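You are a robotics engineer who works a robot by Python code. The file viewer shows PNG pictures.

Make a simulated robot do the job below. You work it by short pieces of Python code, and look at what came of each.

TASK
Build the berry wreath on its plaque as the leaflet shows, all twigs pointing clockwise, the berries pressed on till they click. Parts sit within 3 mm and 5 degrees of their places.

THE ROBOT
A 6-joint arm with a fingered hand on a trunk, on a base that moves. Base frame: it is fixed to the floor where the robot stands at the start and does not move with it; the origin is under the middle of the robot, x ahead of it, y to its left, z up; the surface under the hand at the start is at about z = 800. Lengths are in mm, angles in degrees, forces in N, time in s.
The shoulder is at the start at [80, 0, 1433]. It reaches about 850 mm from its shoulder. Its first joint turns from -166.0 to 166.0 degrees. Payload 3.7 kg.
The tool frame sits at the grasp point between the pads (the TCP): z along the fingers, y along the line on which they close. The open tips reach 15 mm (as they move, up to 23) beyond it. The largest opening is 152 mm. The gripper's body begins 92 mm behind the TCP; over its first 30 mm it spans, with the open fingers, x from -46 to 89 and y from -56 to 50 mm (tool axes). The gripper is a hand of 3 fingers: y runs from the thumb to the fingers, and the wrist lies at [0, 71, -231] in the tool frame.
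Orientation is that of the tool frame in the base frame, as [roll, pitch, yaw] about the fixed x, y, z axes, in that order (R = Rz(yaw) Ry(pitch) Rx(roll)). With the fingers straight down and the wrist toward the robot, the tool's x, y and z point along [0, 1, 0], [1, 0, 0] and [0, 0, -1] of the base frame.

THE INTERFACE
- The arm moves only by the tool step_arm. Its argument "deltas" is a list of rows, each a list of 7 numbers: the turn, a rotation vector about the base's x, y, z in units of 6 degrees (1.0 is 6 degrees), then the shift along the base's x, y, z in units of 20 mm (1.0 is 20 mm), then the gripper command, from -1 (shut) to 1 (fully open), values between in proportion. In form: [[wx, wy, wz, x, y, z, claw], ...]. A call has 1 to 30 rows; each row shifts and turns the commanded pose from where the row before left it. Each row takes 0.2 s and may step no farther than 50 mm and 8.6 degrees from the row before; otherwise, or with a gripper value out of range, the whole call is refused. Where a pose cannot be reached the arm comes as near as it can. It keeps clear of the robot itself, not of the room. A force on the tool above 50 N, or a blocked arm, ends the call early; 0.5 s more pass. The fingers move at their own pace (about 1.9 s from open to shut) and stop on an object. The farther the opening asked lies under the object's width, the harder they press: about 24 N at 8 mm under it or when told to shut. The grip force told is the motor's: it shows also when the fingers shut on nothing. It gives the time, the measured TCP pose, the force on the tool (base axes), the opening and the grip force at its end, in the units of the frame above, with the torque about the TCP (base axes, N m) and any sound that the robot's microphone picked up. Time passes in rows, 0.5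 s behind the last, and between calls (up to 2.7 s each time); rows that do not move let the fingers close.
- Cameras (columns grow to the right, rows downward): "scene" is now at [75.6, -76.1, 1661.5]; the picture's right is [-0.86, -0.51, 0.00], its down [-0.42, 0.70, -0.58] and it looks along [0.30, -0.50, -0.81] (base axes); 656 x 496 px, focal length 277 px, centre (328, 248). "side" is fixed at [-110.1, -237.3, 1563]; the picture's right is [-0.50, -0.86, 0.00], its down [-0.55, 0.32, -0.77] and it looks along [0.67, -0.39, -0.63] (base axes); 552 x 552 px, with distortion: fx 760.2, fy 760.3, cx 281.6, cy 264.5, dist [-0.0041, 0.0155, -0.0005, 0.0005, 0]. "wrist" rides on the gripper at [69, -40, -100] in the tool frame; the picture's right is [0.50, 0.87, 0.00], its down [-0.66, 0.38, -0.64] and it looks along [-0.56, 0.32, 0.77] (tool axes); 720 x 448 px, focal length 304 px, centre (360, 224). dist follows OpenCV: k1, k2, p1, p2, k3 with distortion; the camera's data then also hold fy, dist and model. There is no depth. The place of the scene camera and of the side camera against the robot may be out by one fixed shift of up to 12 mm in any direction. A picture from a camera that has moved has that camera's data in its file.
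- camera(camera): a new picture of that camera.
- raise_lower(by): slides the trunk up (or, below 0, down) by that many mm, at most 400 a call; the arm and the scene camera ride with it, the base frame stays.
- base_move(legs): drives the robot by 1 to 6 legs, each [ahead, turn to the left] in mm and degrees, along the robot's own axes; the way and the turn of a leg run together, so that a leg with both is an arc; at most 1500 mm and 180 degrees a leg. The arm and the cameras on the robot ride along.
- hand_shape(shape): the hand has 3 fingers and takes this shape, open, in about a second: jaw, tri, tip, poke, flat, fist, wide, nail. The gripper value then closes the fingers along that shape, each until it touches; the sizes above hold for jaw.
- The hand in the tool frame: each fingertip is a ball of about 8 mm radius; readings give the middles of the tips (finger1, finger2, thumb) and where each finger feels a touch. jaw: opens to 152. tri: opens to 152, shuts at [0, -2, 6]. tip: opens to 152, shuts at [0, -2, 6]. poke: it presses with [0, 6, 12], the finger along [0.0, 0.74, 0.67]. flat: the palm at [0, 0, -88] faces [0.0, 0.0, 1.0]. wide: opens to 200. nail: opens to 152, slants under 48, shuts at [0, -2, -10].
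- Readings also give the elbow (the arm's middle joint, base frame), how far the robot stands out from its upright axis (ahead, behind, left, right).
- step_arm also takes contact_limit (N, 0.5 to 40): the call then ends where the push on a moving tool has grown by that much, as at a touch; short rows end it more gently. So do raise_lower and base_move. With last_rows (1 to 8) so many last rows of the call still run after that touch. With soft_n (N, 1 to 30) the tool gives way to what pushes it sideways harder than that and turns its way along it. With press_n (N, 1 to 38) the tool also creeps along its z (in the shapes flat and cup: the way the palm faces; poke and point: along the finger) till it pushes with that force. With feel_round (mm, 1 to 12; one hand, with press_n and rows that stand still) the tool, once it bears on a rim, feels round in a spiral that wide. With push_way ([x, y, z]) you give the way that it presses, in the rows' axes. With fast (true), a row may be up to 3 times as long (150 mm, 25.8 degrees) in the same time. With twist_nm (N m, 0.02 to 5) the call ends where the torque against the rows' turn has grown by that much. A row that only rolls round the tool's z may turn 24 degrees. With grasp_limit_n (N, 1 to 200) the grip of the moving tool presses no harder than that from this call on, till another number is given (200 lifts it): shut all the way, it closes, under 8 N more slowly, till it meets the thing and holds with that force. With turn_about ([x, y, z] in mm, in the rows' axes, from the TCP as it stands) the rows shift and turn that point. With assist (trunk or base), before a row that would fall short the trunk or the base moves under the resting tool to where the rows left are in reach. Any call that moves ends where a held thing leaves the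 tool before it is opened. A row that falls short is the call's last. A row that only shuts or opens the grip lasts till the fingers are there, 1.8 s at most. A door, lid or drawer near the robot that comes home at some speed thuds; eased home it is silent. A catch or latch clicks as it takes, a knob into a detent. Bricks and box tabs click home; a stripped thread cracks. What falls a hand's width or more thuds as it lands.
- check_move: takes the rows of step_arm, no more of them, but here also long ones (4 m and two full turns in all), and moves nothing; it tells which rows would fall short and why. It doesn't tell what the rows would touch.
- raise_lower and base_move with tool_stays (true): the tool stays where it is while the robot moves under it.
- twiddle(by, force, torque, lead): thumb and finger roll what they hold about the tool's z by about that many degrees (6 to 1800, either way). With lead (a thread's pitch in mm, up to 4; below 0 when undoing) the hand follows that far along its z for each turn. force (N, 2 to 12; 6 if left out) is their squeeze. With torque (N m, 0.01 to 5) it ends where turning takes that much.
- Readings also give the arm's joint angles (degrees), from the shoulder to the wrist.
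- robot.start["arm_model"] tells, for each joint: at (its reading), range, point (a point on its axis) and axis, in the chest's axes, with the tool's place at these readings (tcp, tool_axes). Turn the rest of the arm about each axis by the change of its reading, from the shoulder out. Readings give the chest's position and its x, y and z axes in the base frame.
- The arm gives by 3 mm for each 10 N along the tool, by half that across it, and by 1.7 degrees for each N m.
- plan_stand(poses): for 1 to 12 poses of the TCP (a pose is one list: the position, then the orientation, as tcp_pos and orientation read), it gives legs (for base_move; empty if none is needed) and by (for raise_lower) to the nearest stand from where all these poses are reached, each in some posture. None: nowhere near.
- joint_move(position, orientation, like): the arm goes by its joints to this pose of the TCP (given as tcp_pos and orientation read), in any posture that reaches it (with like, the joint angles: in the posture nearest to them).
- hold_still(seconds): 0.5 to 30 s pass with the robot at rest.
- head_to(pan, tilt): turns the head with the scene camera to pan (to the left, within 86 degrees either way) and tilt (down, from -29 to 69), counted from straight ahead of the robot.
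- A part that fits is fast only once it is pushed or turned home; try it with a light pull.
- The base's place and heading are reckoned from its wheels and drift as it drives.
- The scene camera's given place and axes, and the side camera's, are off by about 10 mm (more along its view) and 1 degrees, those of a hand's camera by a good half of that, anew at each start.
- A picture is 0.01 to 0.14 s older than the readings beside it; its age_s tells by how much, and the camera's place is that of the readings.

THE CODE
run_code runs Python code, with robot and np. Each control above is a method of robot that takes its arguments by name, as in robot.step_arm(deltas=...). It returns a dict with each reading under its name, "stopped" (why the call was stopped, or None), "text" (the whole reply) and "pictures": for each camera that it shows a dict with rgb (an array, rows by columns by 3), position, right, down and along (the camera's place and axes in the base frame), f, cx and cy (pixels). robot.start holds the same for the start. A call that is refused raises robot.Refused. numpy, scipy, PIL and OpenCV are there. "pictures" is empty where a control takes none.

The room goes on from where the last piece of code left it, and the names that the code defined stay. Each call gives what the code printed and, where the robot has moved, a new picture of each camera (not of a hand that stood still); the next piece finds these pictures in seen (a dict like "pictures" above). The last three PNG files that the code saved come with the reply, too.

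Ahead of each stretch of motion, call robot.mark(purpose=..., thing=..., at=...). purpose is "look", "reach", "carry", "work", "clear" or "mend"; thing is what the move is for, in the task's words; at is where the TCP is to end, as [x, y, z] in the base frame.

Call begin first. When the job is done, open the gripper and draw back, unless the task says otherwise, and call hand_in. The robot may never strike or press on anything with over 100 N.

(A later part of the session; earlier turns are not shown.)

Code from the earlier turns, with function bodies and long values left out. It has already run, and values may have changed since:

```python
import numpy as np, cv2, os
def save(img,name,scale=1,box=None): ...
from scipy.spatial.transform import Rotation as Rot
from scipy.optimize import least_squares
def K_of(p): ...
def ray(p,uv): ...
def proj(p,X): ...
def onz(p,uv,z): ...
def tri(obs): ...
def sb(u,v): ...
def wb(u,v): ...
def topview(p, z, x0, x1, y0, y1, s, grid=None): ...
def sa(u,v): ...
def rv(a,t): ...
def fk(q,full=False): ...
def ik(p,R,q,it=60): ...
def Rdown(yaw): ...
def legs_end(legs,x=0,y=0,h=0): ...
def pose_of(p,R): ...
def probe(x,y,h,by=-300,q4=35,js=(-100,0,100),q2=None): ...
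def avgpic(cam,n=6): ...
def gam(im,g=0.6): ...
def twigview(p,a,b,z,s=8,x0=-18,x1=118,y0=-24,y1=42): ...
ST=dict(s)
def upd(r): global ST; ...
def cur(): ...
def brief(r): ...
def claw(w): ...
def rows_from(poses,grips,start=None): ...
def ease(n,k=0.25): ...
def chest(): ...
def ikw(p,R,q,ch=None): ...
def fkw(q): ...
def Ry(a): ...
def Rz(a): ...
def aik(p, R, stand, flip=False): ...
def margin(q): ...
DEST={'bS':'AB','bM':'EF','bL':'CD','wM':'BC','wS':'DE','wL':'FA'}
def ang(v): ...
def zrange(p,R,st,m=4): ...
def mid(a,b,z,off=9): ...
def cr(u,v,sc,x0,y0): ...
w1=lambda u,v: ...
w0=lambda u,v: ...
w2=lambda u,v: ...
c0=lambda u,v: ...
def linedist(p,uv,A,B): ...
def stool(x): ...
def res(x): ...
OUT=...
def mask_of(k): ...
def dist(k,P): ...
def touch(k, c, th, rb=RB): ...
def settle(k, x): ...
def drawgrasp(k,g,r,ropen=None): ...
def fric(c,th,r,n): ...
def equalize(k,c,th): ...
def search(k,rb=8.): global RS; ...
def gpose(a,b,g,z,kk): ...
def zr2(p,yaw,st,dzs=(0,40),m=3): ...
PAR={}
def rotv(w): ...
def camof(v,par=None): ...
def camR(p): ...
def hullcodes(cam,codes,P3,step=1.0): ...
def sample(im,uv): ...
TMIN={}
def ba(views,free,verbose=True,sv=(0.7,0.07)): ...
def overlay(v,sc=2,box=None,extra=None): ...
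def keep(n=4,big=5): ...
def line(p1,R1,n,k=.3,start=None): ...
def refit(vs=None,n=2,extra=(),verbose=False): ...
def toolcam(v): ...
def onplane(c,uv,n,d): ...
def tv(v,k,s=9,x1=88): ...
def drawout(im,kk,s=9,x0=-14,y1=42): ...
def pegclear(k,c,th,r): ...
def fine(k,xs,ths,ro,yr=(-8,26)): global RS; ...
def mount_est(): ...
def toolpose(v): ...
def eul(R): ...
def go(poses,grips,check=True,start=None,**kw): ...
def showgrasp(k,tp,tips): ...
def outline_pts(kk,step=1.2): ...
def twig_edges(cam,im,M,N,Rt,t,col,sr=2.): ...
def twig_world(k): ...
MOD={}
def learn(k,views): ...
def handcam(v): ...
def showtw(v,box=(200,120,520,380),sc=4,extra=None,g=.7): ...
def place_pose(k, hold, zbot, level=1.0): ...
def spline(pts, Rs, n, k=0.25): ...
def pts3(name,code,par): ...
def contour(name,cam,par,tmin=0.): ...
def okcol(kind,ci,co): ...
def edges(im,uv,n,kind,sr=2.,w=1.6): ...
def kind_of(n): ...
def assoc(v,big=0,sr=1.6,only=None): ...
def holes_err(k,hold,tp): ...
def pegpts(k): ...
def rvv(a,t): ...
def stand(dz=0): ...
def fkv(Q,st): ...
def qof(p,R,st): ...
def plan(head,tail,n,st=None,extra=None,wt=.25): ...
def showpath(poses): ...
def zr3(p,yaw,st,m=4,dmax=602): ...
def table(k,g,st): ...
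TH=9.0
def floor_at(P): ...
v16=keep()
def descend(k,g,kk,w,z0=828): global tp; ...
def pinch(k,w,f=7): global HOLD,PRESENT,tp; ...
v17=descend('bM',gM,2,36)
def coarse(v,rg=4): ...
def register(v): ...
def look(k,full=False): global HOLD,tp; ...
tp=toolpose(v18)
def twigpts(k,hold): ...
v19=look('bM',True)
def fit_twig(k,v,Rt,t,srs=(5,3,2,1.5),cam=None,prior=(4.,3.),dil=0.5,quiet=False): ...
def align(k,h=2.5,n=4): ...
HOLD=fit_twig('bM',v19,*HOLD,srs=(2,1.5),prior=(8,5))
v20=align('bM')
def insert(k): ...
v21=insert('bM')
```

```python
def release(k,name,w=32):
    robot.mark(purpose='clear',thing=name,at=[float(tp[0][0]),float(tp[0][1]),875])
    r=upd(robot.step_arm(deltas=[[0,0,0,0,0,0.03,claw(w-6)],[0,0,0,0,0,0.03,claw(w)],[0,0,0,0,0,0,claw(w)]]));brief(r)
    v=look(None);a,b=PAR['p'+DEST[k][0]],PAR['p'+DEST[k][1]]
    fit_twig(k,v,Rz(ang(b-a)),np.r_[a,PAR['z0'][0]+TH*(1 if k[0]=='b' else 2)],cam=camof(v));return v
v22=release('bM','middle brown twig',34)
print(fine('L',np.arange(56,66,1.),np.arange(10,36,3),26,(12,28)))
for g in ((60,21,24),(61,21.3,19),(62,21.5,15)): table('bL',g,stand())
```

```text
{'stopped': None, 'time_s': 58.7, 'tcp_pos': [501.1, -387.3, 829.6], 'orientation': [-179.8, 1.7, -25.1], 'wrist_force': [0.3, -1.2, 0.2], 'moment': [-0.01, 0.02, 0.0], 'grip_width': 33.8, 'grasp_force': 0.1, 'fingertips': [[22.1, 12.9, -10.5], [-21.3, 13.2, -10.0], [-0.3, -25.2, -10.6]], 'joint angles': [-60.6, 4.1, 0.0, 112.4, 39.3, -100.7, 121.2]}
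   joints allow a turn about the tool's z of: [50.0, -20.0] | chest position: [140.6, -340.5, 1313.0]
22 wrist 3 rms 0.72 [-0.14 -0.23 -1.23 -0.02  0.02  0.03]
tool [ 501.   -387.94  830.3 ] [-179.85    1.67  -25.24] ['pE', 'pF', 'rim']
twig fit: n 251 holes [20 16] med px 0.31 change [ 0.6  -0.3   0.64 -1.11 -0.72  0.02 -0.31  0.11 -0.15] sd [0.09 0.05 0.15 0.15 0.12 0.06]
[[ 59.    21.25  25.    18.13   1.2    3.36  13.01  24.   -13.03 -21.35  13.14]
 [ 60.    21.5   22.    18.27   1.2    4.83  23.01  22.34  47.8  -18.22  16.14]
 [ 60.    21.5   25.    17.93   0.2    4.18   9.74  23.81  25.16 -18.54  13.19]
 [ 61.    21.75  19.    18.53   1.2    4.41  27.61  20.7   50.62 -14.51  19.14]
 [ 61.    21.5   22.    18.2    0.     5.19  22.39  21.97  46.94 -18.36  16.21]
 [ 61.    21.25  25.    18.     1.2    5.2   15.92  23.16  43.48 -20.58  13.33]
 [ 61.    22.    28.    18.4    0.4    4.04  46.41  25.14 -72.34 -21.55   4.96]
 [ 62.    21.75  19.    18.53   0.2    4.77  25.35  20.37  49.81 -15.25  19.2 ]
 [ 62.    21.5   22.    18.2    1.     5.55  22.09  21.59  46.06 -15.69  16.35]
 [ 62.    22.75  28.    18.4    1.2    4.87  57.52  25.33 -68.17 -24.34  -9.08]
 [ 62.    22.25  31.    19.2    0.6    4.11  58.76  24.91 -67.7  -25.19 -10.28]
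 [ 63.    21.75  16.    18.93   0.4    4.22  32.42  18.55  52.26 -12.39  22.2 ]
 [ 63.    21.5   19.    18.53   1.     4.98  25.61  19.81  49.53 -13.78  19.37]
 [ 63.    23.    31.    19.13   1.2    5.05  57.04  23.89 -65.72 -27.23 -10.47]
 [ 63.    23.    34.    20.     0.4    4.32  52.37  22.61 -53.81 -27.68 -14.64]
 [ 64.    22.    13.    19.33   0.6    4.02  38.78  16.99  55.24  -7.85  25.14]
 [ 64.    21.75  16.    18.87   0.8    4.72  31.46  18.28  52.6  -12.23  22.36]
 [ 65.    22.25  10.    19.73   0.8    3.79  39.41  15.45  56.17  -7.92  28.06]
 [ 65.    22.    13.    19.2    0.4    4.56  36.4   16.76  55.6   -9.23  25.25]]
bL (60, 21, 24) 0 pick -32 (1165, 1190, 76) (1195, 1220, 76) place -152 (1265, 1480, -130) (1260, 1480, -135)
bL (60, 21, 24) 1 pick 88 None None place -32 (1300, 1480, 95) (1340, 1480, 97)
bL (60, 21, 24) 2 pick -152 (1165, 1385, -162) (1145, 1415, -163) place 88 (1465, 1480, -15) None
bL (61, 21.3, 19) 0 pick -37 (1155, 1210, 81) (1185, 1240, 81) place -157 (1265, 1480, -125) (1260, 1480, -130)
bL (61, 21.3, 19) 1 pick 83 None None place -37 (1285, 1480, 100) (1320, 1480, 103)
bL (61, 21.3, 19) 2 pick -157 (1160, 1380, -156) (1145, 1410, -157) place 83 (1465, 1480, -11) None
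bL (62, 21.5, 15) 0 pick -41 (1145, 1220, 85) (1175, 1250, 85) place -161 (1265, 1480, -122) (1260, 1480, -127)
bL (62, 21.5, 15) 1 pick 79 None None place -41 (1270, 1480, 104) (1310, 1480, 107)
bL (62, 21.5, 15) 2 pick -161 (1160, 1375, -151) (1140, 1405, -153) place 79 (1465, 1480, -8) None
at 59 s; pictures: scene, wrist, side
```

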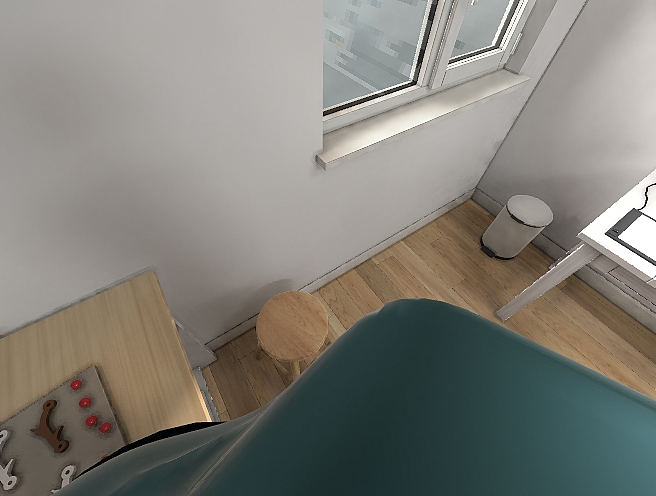

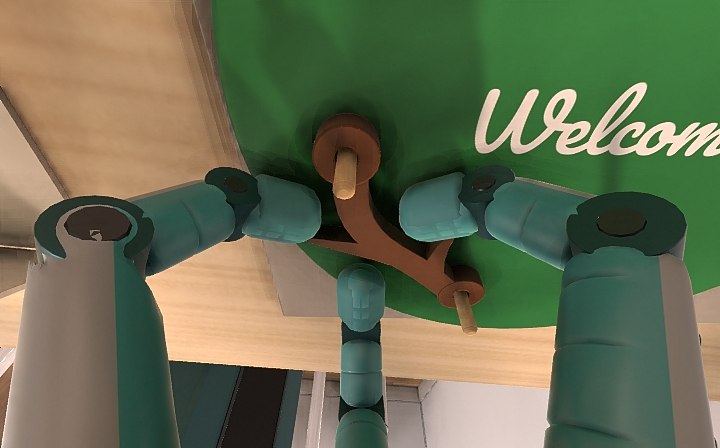

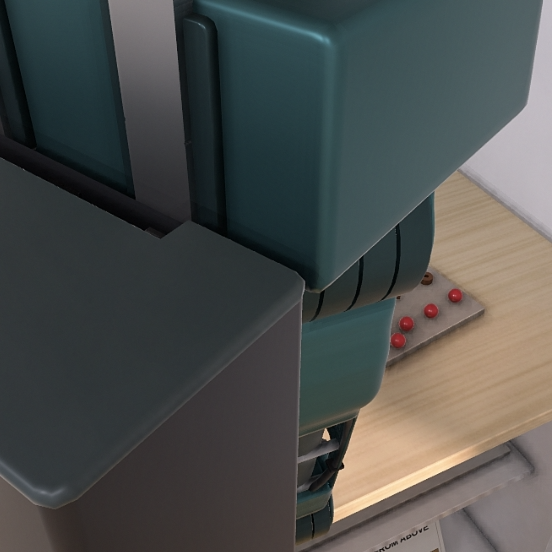

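```python
st=stand()
def detail(k,g,kk,st,zs):
    p,yw=gpose(PAR[k+'_a'],PAR[k+'_b'],g,810,kk);p2,yw2=gpose(PAR['p'+DEST[k][0]],PAR['p'+DEST[k][1]],g,837,kk)
    for nm,pp,y_,z in (('pick',p,yw,zs[0]),('pick+23',p+[0,0,23],yw,zs[0]),('place',p2,yw2,zs[1]),('place+30',p2+[0,0,30],yw2,zs[1])):
        q,d,el=aik(pp,Rdown(y_),(*st[:3],z));print('  ',k,nm,round(y_),z,'d %.0f'%d,q)
for hh in (st[2],-55,-45):
    s2=(st[0],st[1],hh);print('heading',hh)
    detail('wS',(53.4,14,15),2,s2,(1450,1479));detail('wS',(53.4,14,15),0,s2,(1400,1479))
    detail('wL',(62,21.7,18),2,s2,(1260,1300))
    detail('wM',(54,16,23),2,s2,(1075,1400))
gL=(61,21.6,21)
pg,yw=gpose(PAR['bL_a'],PAR['bL_b'],gL,951,0);p0,R0_=tp;Rg=Rdown(yw);print(pg,yw)
head=[(p0+[0,0,z],R0_) for z in (0,7,20,37)];tail=[(pg+d,Rg) for d in ([-1.5,14,0],[-.3,3,0],[0,0,0])]
poses,mr=plan(head,tail,11);showpath(poses)
print(robot.check_move(deltas=rows_from(poses,[claw(36)]*len(poses),tp))['text'])
```

```text
heading -68.16773656966609
   wS pick -161 1450 d 574 [ -36.19   21.94    0.     52.03  -34.01  -46.14 -123.29]
   wS pick+23 -161 1450 d 558 [ -36.19   19.97    0.     60.55  -30.93  -51.68 -127.96]
   wS place 19 1479 d 526 [ -49.5     6.87    0.     73.85   31.81 -105.37   54.01]
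   wS place+30 19 1479 d 503 [ -49.5     5.58    0.     82.19   33.07 -111.32   58.  ]
   wS pick -41 1400 d 584 [-21.82  32.32   0.    45.43  40.04 -84.14  77.9 ]
   wS pick+23 -41 1400 d 570 [-21.82  30.47   0.    54.    39.79 -89.3   82.22]
   wS place 139 1479 d 530 [ -70.76    8.03    0.     72.31  -29.35 -107.94  -48.73]
   wS place+30 139 1479 d 507 [ -70.76    6.7     0.     80.76  -30.72 -114.1   -52.54]
   wL pick -158 1260 d 598 [ -30.42   53.67    0.     34.02  -23.47  -54.08 -141.76]
   wL pick+23 -158 1260 d 590 [ -30.42   52.57    0.     41.4   -21.9   -59.87 -144.64]
   wL place -98 1300 d 431 [ -73.77   13.65    0.    104.12   -8.75  -78.66 -167.91]
   wL place+30 -98 1300 d 415 [ -73.77   15.63    0.    108.25   -8.62  -84.7  -168.85]
   wM pick -153 1075 d 611 None
   wM pick+23 -153 1075 d 610 None
   wM place 153 1400 d 572 [-60.37  31.59   0.    52.88 -37.84 -97.73 -71.76]
   wM place+30 153 1400 d 555 [ -60.37   30.41    0.     61.59  -38.73 -103.65  -76.51]
heading -55
   wS pick -161 1450 d 568 [ -20.69   19.87    0.     55.41  -32.12  -46.02 -126.89]
   wS pick+23 -161 1450 d 551 [ -20.69   18.11    0.     63.47  -29.29  -51.44 -131.17]
   wS place 19 1479 d 519 [ -33.89    4.66    0.     76.66   30.92 -107.14   52.19]
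   wS place+30 19 1479 d 495 [ -33.89    3.45    0.     84.82   32.26 -113.07   56.07]
   wS pick -41 1400 d 581 [ -6.43  31.04   0.    47.78  39.67 -86.36  76.91]
   wS pick+23 -41 1400 d 567 [ -6.43  29.38   0.    55.94  39.59 -91.37  81.06]
   wS place 139 1479 d 520 [ -56.15    5.04    0.     76.19  -30.13 -107.99  -50.49]
   wS place+30 139 1479 d 497 [ -56.15    3.82    0.     84.38  -31.5  -113.98  -54.31]
   wL pick -158 1260 d 591 [ -15.5    50.74    0.     40.21  -21.5   -56.43 -145.25]
   wL pick+23 -158 1260 d 583 [ -15.5    50.22    0.     46.31  -20.31  -61.64 -147.57]
   wL place -98 1300 d 417 [ -59.41   11.03    0.    107.88   -7.96  -79.64 -169.13]
   wL place+30 -98 1300 d 401 [ -59.41   13.11    0.    112.04   -7.85  -85.82 -170.  ]
   wM pick -153 1075 d 602 [ -20.12   74.44    0.     28.25  -19.12  -67.33 -150.19]
   wM pick+23 -153 1075 d 601 [ -20.12   76.08    0.     29.51  -18.76  -70.08 -151.2 ]
   wM place 153 1400 d 560 [-45.83  28.05   0.    59.15 -38.35 -99.04 -74.56]
   wM place+30 153 1400 d 543 [ -45.83   27.27    0.     67.07  -39.29 -104.59  -79.13]
heading -45
   wS pick -161 1450 d 565 [  -8.72   19.07    0.     56.69  -30.78  -45.43 -129.52]
   wS pick+23 -161 1450 d 549 [  -8.72   17.38    0.     64.59  -28.04  -50.85 -133.62]
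   wS place 19 1479 d 515 [ -21.63    3.5     0.     78.08   30.01 -108.5    50.31]
   wS place+30 19 1479 d 491 [ -21.63    2.33    0.     86.17   31.4  -114.45   54.11]
   wS pick -41 1400 d 581 [  5.32  31.01   0.    47.83  39.4  -87.47  75.6 ]
   wS pick+23 -41 1400 d 567 [  5.32  29.36   0.    55.98  39.4  -92.49  79.72]
   wS place 139 1479 d 514 [ -44.52    3.12    0.     78.55  -30.89 -107.55  -52.18]
   wS place+30 139 1479 d 490 [ -44.52    1.96    0.     86.6   -32.24 -113.43  -56.04]
   wL pick -158 1260 d 589 [  -4.06   49.91    0.     41.95  -20.37  -56.77 -147.24]
   wL pick+23 -158 1260 d 581 [  -4.06   49.52    0.     47.77  -19.28  -61.87 -149.38]
   wL place -98 1300 d 407 [ -48.02    9.28    0.    110.31   -7.05  -80.15 -170.45]
   wL place+30 -98 1300 d 391 [ -48.02   11.43    0.    114.48   -6.96  -86.43 -171.22]
   wM pick -153 1075 d 599 [  -8.83   72.48    0.     32.72  -18.02  -69.32 -152.33]
   wM pick+23 -153 1075 d 598 [  -8.83   74.25    0.     33.71  -17.73  -71.95 -153.23]
   wM place 153 1400 d 553 [-34.46  26.05   0.    62.59 -38.72 -99.31 -76.55]
   wM place+30 153 1400 d 536 [ -34.46   25.45    0.     70.15  -39.66 -104.7   -81.04]
[ 551.84 -825.51  951.  ] -34.70235759484166
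rows 17 max turn 4.4 step 44.6 tilt nan length 490 q min [ -60.59    4.05   37.02   39.21 -112.     80.35] max [ -14.19   61.15  118.31   45.85 -100.68  128.2 ] clear 3.0 ymax -321 xmax 652 elbow 975
    [ 501. -388.  837.] [-180.    2.  -25.]
    [ 501. -388.  867.] [-180.    2.  -25.]
    [ 513. -437.  885.] [-180.    2.  -32.]
    [ 530. -515.  894.] [-179.    3.  -40.]
    [ 545. -601.  904.] [-179.    4.  -46.]
    [ 553. -687.  918.] [-178.    3.  -47.]
    [ 555. -761.  935.] [-179.    2.  -43.]
    [ 550. -812.  951.] [-180.    0.  -35.]
    [ 552. -826.  951.] [-180.    0.  -35.]
    [ 552. -826.  951.] [-180.    0.  -35.]
every row is in reach
fingertips at the last pose, as now bent (base frame): [[563.0, -849.0, 961.0], [527.0, -824.0, 961.0], [566.0, -805.0, 961.0]]
at 59 s; pictures: scene, wrist, side
```

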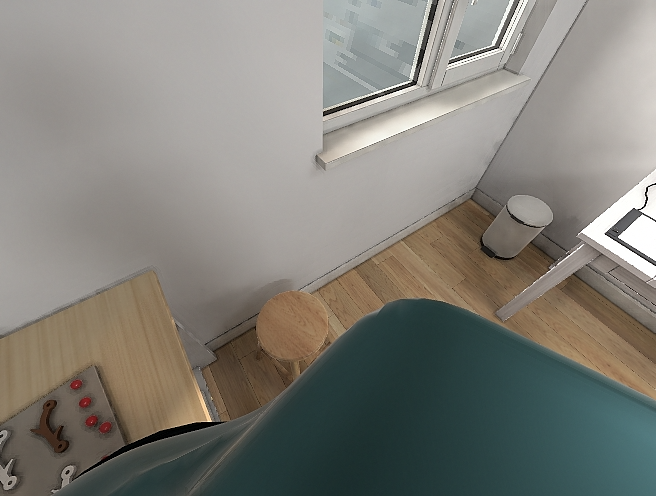

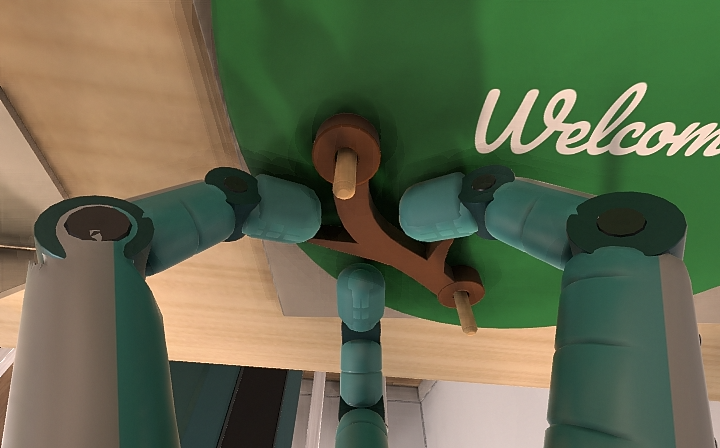

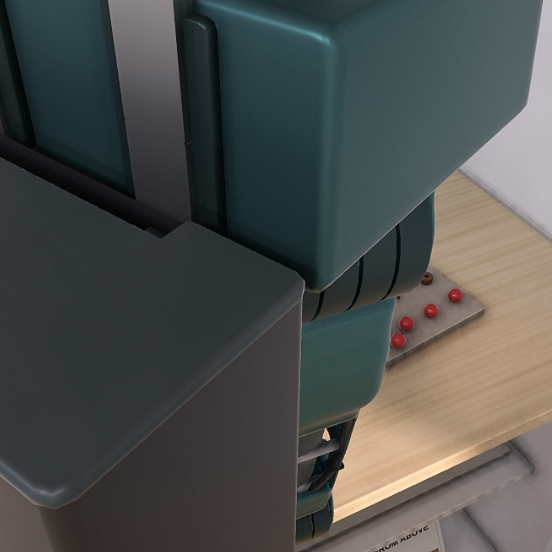

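```python
robot.mark(purpose='reach',thing='long brown twig',at=[float(pg[0]),float(pg[1]),810])
r=go(poses,[claw(34)]*5+[claw(37)]*(len(poses)-5),start=tp)
v23=look(None)
r=upd(robot.raise_lower(by=-117));brief(r)
v24=look(None,True);print(gpose(PAR['bL_a'],PAR['bL_b'],gL,833,0))
showgrasp('bL',tp,ST['fingertips'])
save(overlay(v24,2),'a.png')
```

```text
{'stopped': None, 'time_s': 62.4, 'tcp_pos': [552.0, -826.9, 950.0], 'orientation': [-179.7, 0.1, -34.8], 'wrist_force': [0.9, -0.1, -0.6], 'moment': [-0.02, 0.0, 0.02], 'grip_width': 36.5, 'grasp_force': 0.0, 'fingertips': [[23.5, 13.2, -10.3], [-22.9, 12.6, -9.8], [0.2, -26.7, -10.3]], 'joint angles': [-14.1, 62.1, 0.0, 34.6, 39.8, -107.8, 79.6]}
   joints allow a turn about the tool's z of: [90.0, -10.0] | chest position: [140.6, -340.8, 1313.0]
23 wrist 8 rms 0.46 [ 0.45 -0.02 -0.83 -0.07 -0.01 -0.01]
tool [ 552.44 -826.23  950.23] [-179.62    0.21  -34.79] ['pD', 'bL_a', 'bL_b', 'wS_a', 'wS_b', 'wL_a', 'b5', 'rim']
{'stopped': None, 'time_s': 64.4, 'tcp_pos': [551.6, -826.1, 833.8], 'orientation': [-179.7, 0.0, -34.8], 'wrist_force': [1.1, 0.6, -0.7], 'moment': [-0.01, 0.03, 0.02], 'grip_width': 36.5, 'grasp_force': 0.0, 'fingertips': [[23.5, 13.2, -10.3], [-22.9, 12.6, -9.8], [0.2, -26.7, -10.3]], 'joint angles': [-14.1, 62.0, 0.0, 34.6, 39.8, -107.5, 79.5]}
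   chest position: [140.9, -340.1, 1198.9]
24 wrist 6 rms 0.40 [ 1.41  0.35  0.06 -0.   -0.11 -0.07]
tool [ 552.36 -826.17  834.45] [-179.68    0.05  -34.82] ['bL_a', 'wL_a', 'wL_b', 'b3', 'b4', 'b6']
(array([ 551.44, -825.47,  833.  ]), np.float64(-34.82191176677293))
tips in twig frame [[86.9, 32.4], [57.2, -3.3], [41.2, 39.4]] clear [6.89 6.43 8.46]
at 64 s; pictures: scene, wrist, side, a.png
```

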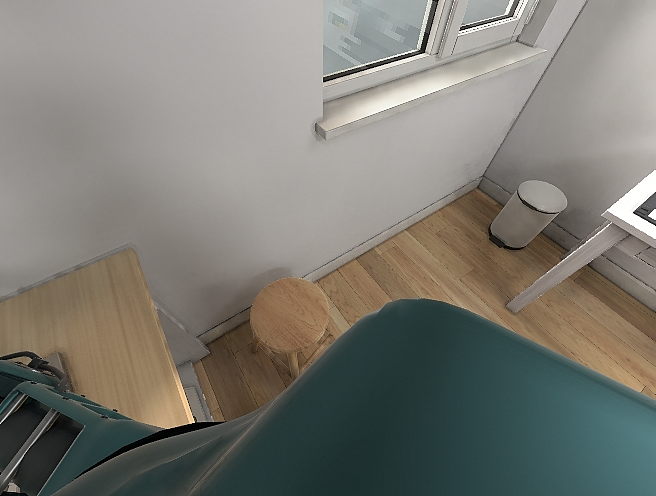

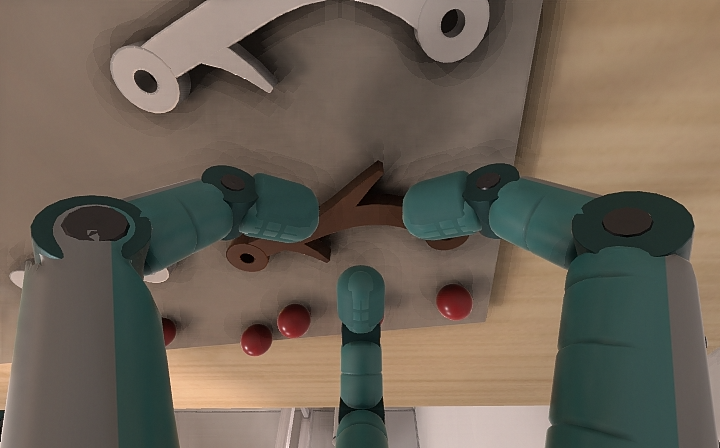

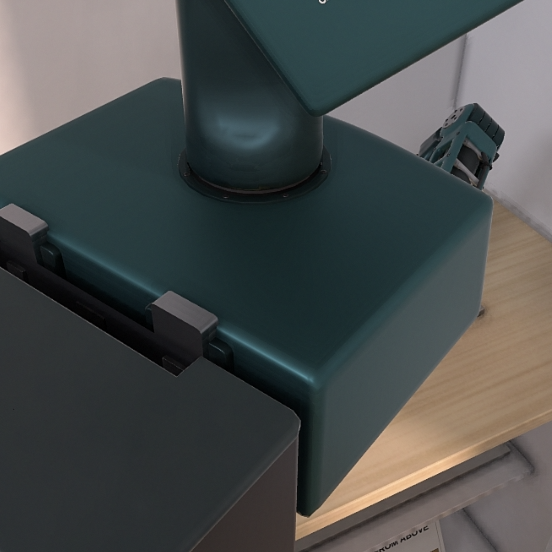

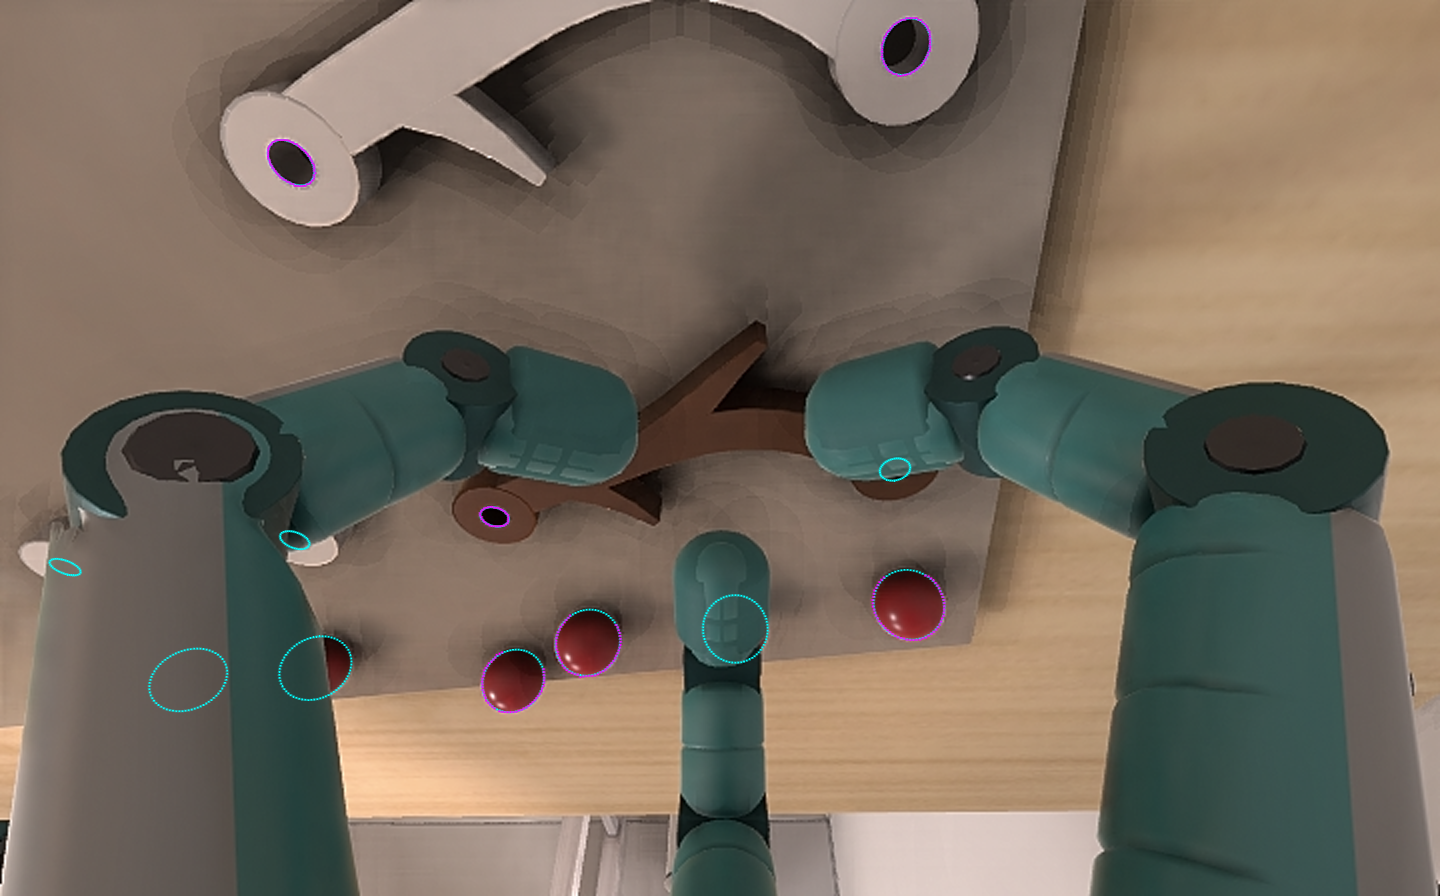

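```python
v25=descend('bL',gL,0,37)
print(learn('bL',[v23,v24,v25]))
if not ST['stopped'] or tp[0][2]<813:
    v26=pinch('bL',37)
    save(showtw(v26,box=(190,140,510,350),sc=4),'a.png')
    ph,Rh=place_pose('bL',HOLD,PAR['z1'][0]+13,level=0);print(ph,eul(Rh))
    p0,R0_=tp;p0=p0+[0,0,100]
    tail=[(ph+[0,0,z],Rh) for z in (9,3,0)]
    poses,mr=plan([(p0,R0_),(p0,R0_)],tail,26,st=stand(100),extra=twigpts('bL',HOLD));showpath(poses)
```

```text
{'stopped': None, 'time_s': 66.1, 'tcp_pos': [550.9, -824.5, 810.9], 'orientation': [179.8, 0.1, -34.8], 'wrist_force': [0.0, 0.0, -0.5], 'moment': [0.03, 0.01, -0.02], 'grip_width': 36.5, 'grasp_force': 0.1, 'fingertips': [[23.5, 13.2, -10.3], [-22.9, 12.6, -9.8], [0.2, -26.7, -10.3]], 'joint angles': [-14.3, 61.4, 0.0, 30.9, 38.5, -104.0, 76.6]}
   joints allow a turn about the tool's z of: [90.0, 0.0] | chest position: [141.1, -340.4, 1198.8]
25 wrist 5 rms 0.39 [-0.11 -0.19 -0.97 -0.01 -0.04  0.05]
tool [ 550.95 -824.91  810.71] [179.86   0.15 -34.85] ['bL_a', 'bL_b', 'wL_a', 'wL_b', 'b6']
tips in twig frame [[85.5, 31.1], [55.8, -4.5], [39.8, 38.2]] clear [5.22 7.47 8.23]
0.964516129032258
{'stopped': None, 'time_s': 67.6, 'tcp_pos': [551.2, -824.6, 810.9], 'orientation': [179.8, 0.0, -34.8], 'wrist_force': [-1.1, -0.1, 5.7], 'moment': [0.01, 0.05, 0.01], 'grip_width': 18.7, 'grasp_force': 4.4, 'fingertips': [[15.0, 8.8, -9.7], [-16.1, 8.4, -9.8], [0.2, -17.8, -10.0]], 'joint angles': [-14.3, 61.8, 0.0, 29.9, 38.4, -103.4, 76.2]}
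   mean force: [0.06, 0.49, 2.76] | touch: [[12.4, 8.9, -4.3], [-13.0, 7.4, -5.3], [-2.6, -12.6, -8.4]] | joints allow a turn about the tool's z of: [90.0, 0.0] | chest position: [140.5, -339.6, 1198.9]
26 wrist 3 rms 0.40 [-0.07 -0.12 -1.49  0.04 -0.04  0.04]
tool [ 551.34 -824.99  810.2 ] [179.88   0.05 -34.86] ['wL_a', 'wL_b', 'b6']
twig fit: n 252 holes [24 24] med px 0.14 change [-1.44  1.52  0.18  0.42 -0.05 -4.31 -0.03  0.1  -0.09] sd [0.05 0.07 0.07 0.17 0.07 0.09]
[ 502.18 -540.54  868.3 ] [-180.      0.   -150.64]
rows 30 max turn 12.5 step 18.7 tilt nan length 363 q min [ -55.79    7.1    29.8   -36.16 -111.57 -144.68] max [-14.18  61.71 122.28  38.53 -97.92  76.23] clear -0.1 ymax -476 xmax 655 elbow 965
    [ 551. -825.  910.] [180.   0. -35.]
    [ 558. -821.  901.] [176.  -2. -22.]
    [ 570. -814.  887.] [170.  -4.  -2.]
    [ 582. -805.  872.] [165.  -3.  21.]
    [ 593. -794.  859.] [162.  -0.  46.]
    [ 599. -779.  852.] [162.   4.  70.]
    [ 598. -757.  849.] [165.   6.  93.]
    [ 591. -731.  849.] [169.   6. 112.]
    [ 580. -700.  853.] [171.   5. 129.]
    [ 565. -668.  859.] [173.   3. 145.]
    [ 550. -635.  866.] [174.   2. 160.]
    [ 534. -602.  873.] [176.   2. 177.]
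    [ 518. -571.  878.] [ 178.    1. -167.]
    [ 506. -547.  879.] [ 179.    0. -154.]
    [ 502. -541.  871.] [-180.   -0. -151.]
    [ 502. -541.  868.] [-180.   -0. -151.]
at 68 s; pictures: scene, wrist, side, a.png
```

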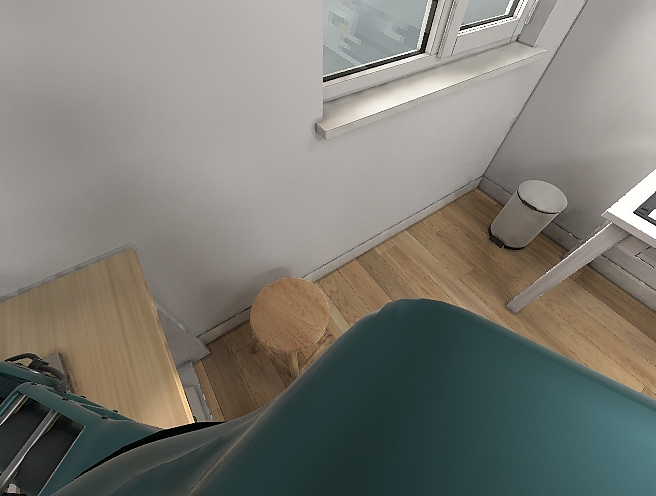

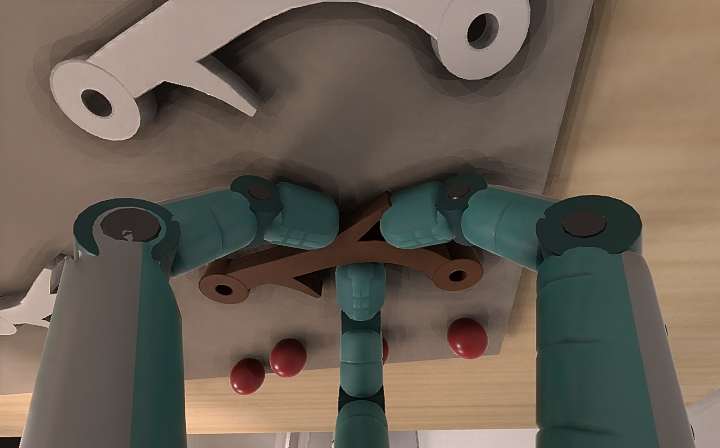

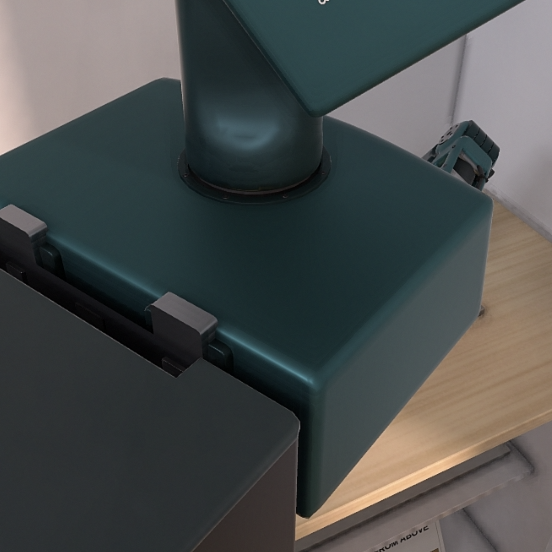

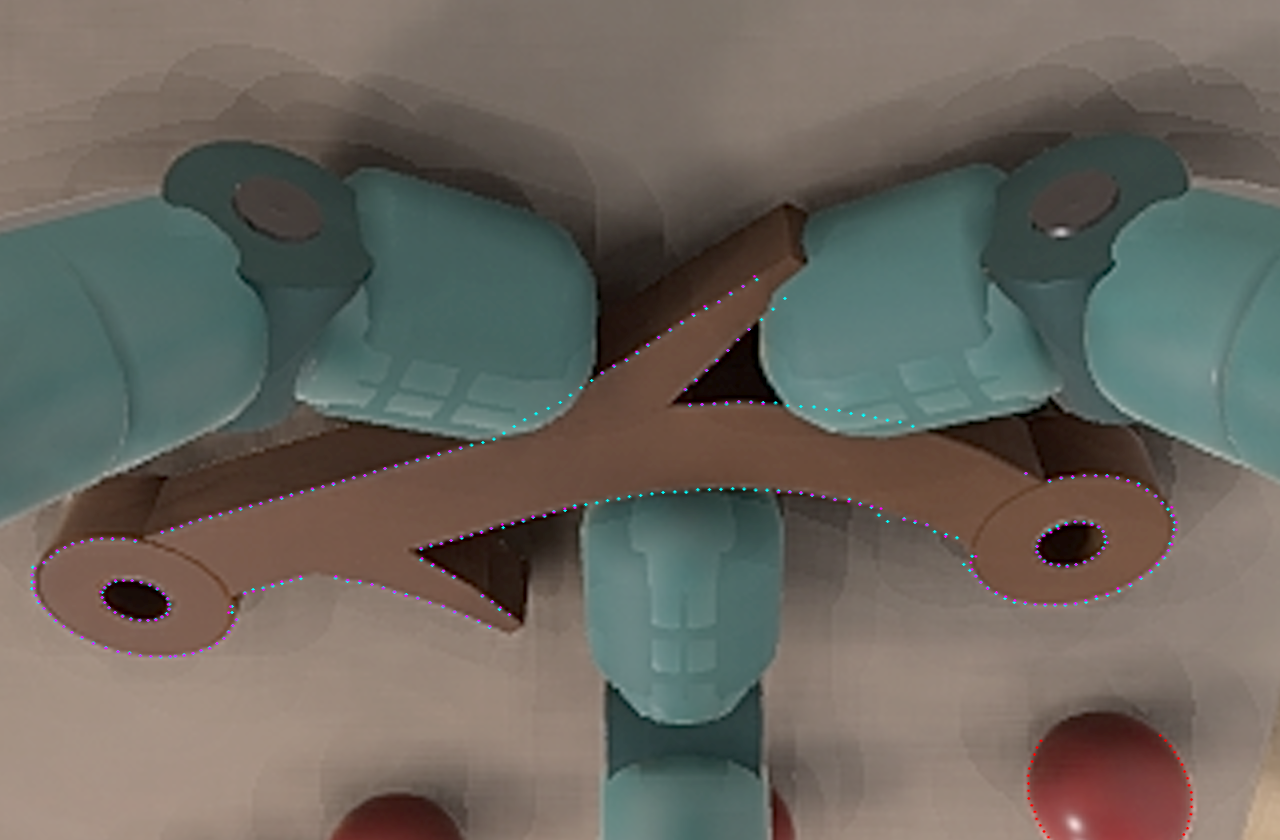

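```python
_floor=floor_at;ZMIN=0
def floor_at(P): return np.maximum(_floor(P),ZMIN)
robot.mark(purpose='carry',thing='long brown twig',at=[float(ph[0]),float(ph[1]),829])
r=upd(robot.raise_lower(by=105));brief(r)
v27=look('bL')
assert ST['grip_width']>12
ph,Rh=place_pose('bL',HOLD,PAR['z1'][0]+13,level=1);print(ph,eul(Rh))
ZMIN=866;tail=[(ph+[0,0,z],Rh) for z in (9,3,0)]
poses,mr=plan([tp,tp],tail,26,extra=twigpts('bL',HOLD));poses=poses[1:];showpath(poses)
r=go(poses,-1,start=tp,fast=True)
v28=look('bL',True)
save(showtw(v28,box=(100,40,620,420),sc=3,extra=pegpts('bL')),'a.png')
```

```text
{'stopped': None, 'time_s': 69.4, 'tcp_pos': [551.7, -824.7, 912.4], 'orientation': [179.8, 0.2, -34.8], 'wrist_force': [0.8, -0.3, 0.5], 'moment': [0.05, 0.01, -0.01], 'grip_width': 20.1, 'grasp_force': 6.8, 'fingertips': [[14.6, 7.2, -10.6], [-15.0, 9.2, -10.8], [0.9, -18.5, -10.3]], 'joint angles': [-14.3, 61.7, 0.0, 30.3, 38.4, -103.8, 76.5]}
   touch: [[9.7, 7.5, -8.4], [-10.2, 5.3, -10.5], [-4.1, -12.0, -7.9]] | chest position: [140.1, -340.1, 1299.4]
27 wrist 3 rms 0.24 [ 0.35  1.33 -0.14 -0.02 -0.01 -0.11]
tool [ 551.07 -825.1   912.3 ] [179.78   0.2  -34.86] ['wS_b', 'wL_a', 'rim']
twig fit: n 246 holes [24 24] med px 0.15 change [-0.3   0.08  1.09 -1.89 -1.25 -1.61  0.05 -0.12 -0.19] sd [0.05 0.07 0.06 0.17 0.07 0.1 ]
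hole-peg (dx,dy,height over tip) [ -34.59 -215.33   57.31] [  52.33 -358.74   59.58] tilt [-1.63 -1.3 ]
[ 502.21 -541.23  867.22] [-178.24   -0.46 -149.03]
rows 30 max turn 11.9 step 20.4 tilt 29.4 length 381 q min [ -56.74    6.08   30.34  -34.48 -111.64 -145.3 ] max [-14.27  61.73 122.69  38.47 -95.88  76.59] clear -0.0 ymax -474 xmax 671 elbow 964
    [ 555. -825.  910.] [178.  -1. -31.]
    [ 569. -823.  904.] [173.  -4. -16.]
    [ 587. -820.  896.] [165.  -6.   4.]
    [ 605. -816.  889.] [157.  -3.  26.]
    [ 618. -807.  883.] [152.   4.  48.]
    [ 621. -790.  878.] [152.  10.  70.]
    [ 615. -763.  876.] [156.  13.  92.]
    [ 601. -731.  875.] [162.  14. 112.]
    [ 584. -696.  874.] [167.  12. 130.]
    [ 565. -660.  875.] [171.   9. 148.]
    [ 547. -624.  877.] [174.   7. 166.]
    [ 528. -590.  879.] [ 177.    4. -176.]
    [ 512. -560.  880.] [-180.    2. -159.]
    [ 502. -541.  876.] [-178.   -0. -149.]
    [ 502. -541.  867.] [-178.   -0. -149.]
    [ 502. -541.  867.] [-178.   -0. -149.]
{'stopped': None, 'time_s': 75.9, 'tcp_pos': [502.3, -540.9, 866.7], 'orientation': [-178.5, -0.6, -148.8], 'wrist_force': [-0.2, -0.2, 0.2], 'moment': [-0.01, 0.02, -0.01], 'grip_width': 19.3, 'grasp_force': 7.1, 'fingertips': [[14.6, 7.2, -10.6], [-15.0, 9.2, -10.8], [0.9, -18.5, -10.3]], 'joint angles': [-56.7, 6.2, 0.0, 121.3, -29.7, -96.0, -144.6]}
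   touch: [[8.8, 8.3, -9.6], [-10.5, 4.8, -8.8], [-3.4, -12.0, -6.8]] | joints allow a turn about the tool's z of: [40.0, -30.0] | chest position: [140.1, -340.0, 1299.4]
28 wrist 4 rms 0.45 [ 2.04  0.33  0.4  -0.   -0.06 -0.11]
tool [ 503.2  -541.47  867.75] [-178.47   -0.53 -148.9 ] ['pA', 'pE', 'pF', 'rim']
twig fit: n 246 holes [24 24] med px 0.23 change [ 0.45 -0.09  0.16 -1.01  1.26  0.01  0.04 -0.26  0.01] sd [0.05 0.07 0.08 0.22 0.08 0.09]
hole-peg (dx,dy,height over tip) [ 1.13  0.16 14.7 ] [ 1.23 -0.09 12.91] tilt [-1.07  1.03]
at 76 s; pictures: scene, wrist, side, a.png
```

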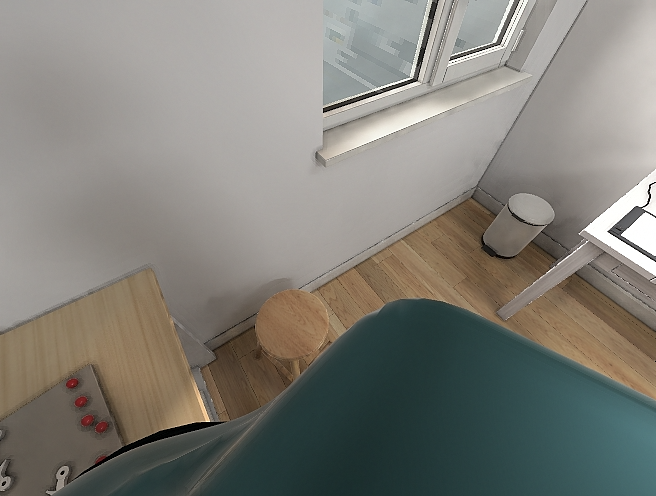

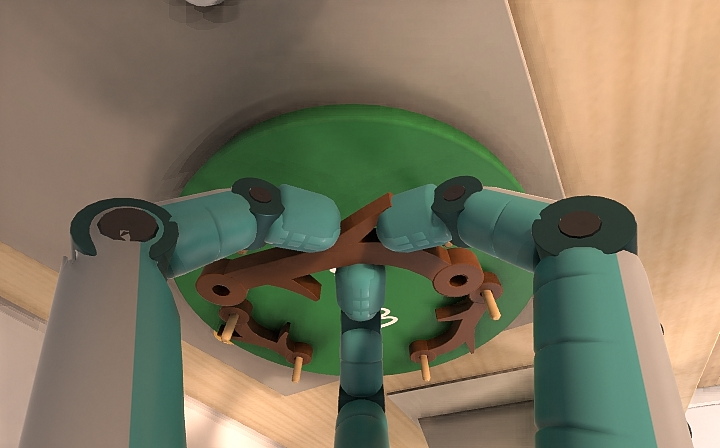

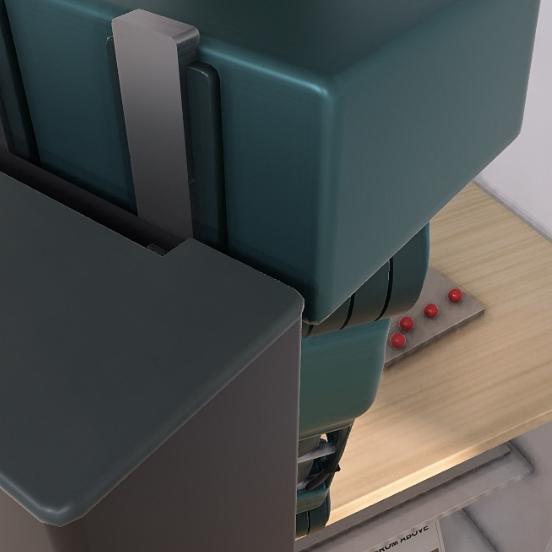

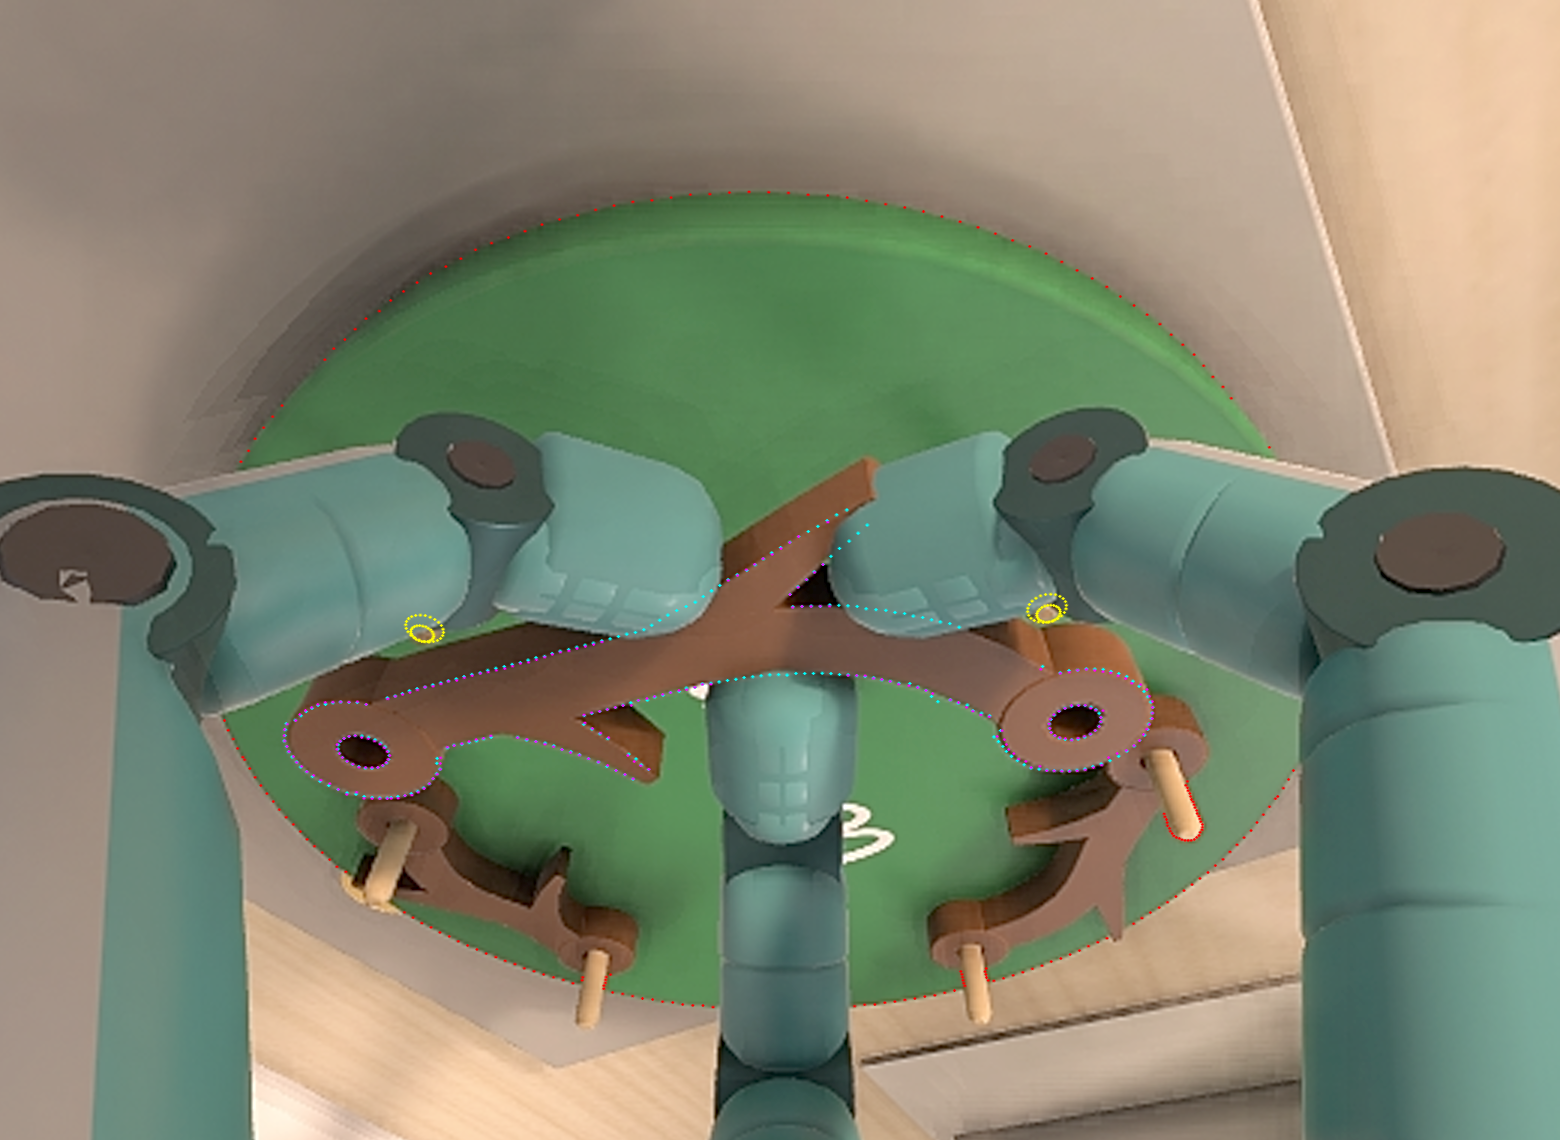

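```python
def insert(k,lev=.8):
    zb=PAR['z0'][0]+(0 if k[0]=='b' else TH)
    ph,Rh=place_pose(k,HOLD,PAR['z1'][0]+1.5)
    w=Rot.from_matrix(Rh@tp[1].T).as_rotvec();w[:2]*=lev;Rh=rotv(w)@tp[1]
    a,b=PAR['p'+DEST[k][0]],PAR['p'+DEST[k][1]];mid_=HOLD[1]+HOLD[0]@np.array([OUT[k[1]][0]/2,0,-TH]);ph=np.r_[(a+b)/2,PAR['z1'][0]+1.5]-Rh@mid_
    low=min((Rh@np.array(t_))[2] for t_ in ST['fingertips'])-8;zend=max(PAR['z0'][0]-low,zb-(Rh@mid_)[2])+.6
    pre=[z for z in (ph[2]+7,ph[2]+3) if z<tp[0][2]-2]
    zs=pre+[ph[2],ph[2]-1.5,ph[2]-3,ph[2]-5,ph[2]-8]+list(np.linspace(ph[2]-12,zend+2,4 if k[0]=='b' else 2))+[zend]
    r=go([(np.r_[ph[:2],z],Rh) for z in zs],-1,start=tp,contact_limit=3)
    for g in DEST[k]: TMIN['p'+g]=.45 if k[0]=='b' else .75
    return look(k)
v29=insert('bL')
save(showtw(v29,box=(170,150,530,390),sc=4,extra=pegpts('bL')),'a.png')
```

```text
{'stopped': "stopped in row 10: the force on the tool changed by as much as was asked; the commanded pose now lies on the row's line, as far along as the tool got", 'time_s': 78.4, 'tcp_pos': [501.4, -541.2, 842.4], 'orientation': [-178.7, -1.8, -149.3], 'wrist_force': [0.4, -0.4, -0.4], 'moment': [0.01, 0.03, 0.0], 'grip_width': 19.9, 'grasp_force': 6.8, 'fingertips': [[14.6, 7.2, -10.6], [-15.0, 9.2, -10.8], [0.9, -18.5, -10.3]], 'joint angles': [-57.2, 4.7, 0.0, 117.1, -30.7, -92.1, -141.8]}
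   touch: [[9.3, 7.1, -7.6], [-10.8, 3.5, -8.5], [-3.7, -11.9, -7.4]] | joints allow a turn about the tool's z of: [40.0, -30.0] | chest position: [140.2, -340.0, 1299.4] | stopped in row 10: the force on the tool changed by as much as was asked; the commanded pose now lies on the row's line, as far along as the tool got
29 wrist 2 rms 0.25 [-0.43  0.4  -0.78 -0.03 -0.08  0.07]
tool [ 501.33 -541.24  842.25] [-178.6    -1.76 -149.29] ['pE', 'rim']
twig fit: n 251 holes [24 23] med px 0.23 change [-0.17  0.13  0.82  0.49  1.39  0.36 -0.24  0.14 -0.11] sd [0.05 0.06 0.08 0.18 0.07 0.09]
hole-peg (dx,dy,height over tip) [ -0.39  -0.06 -10.01] [ -0.25  -0.28 -12.88] tilt [0.38 1.65]
at 78 s; pictures: scene, wrist, side, a.png
```

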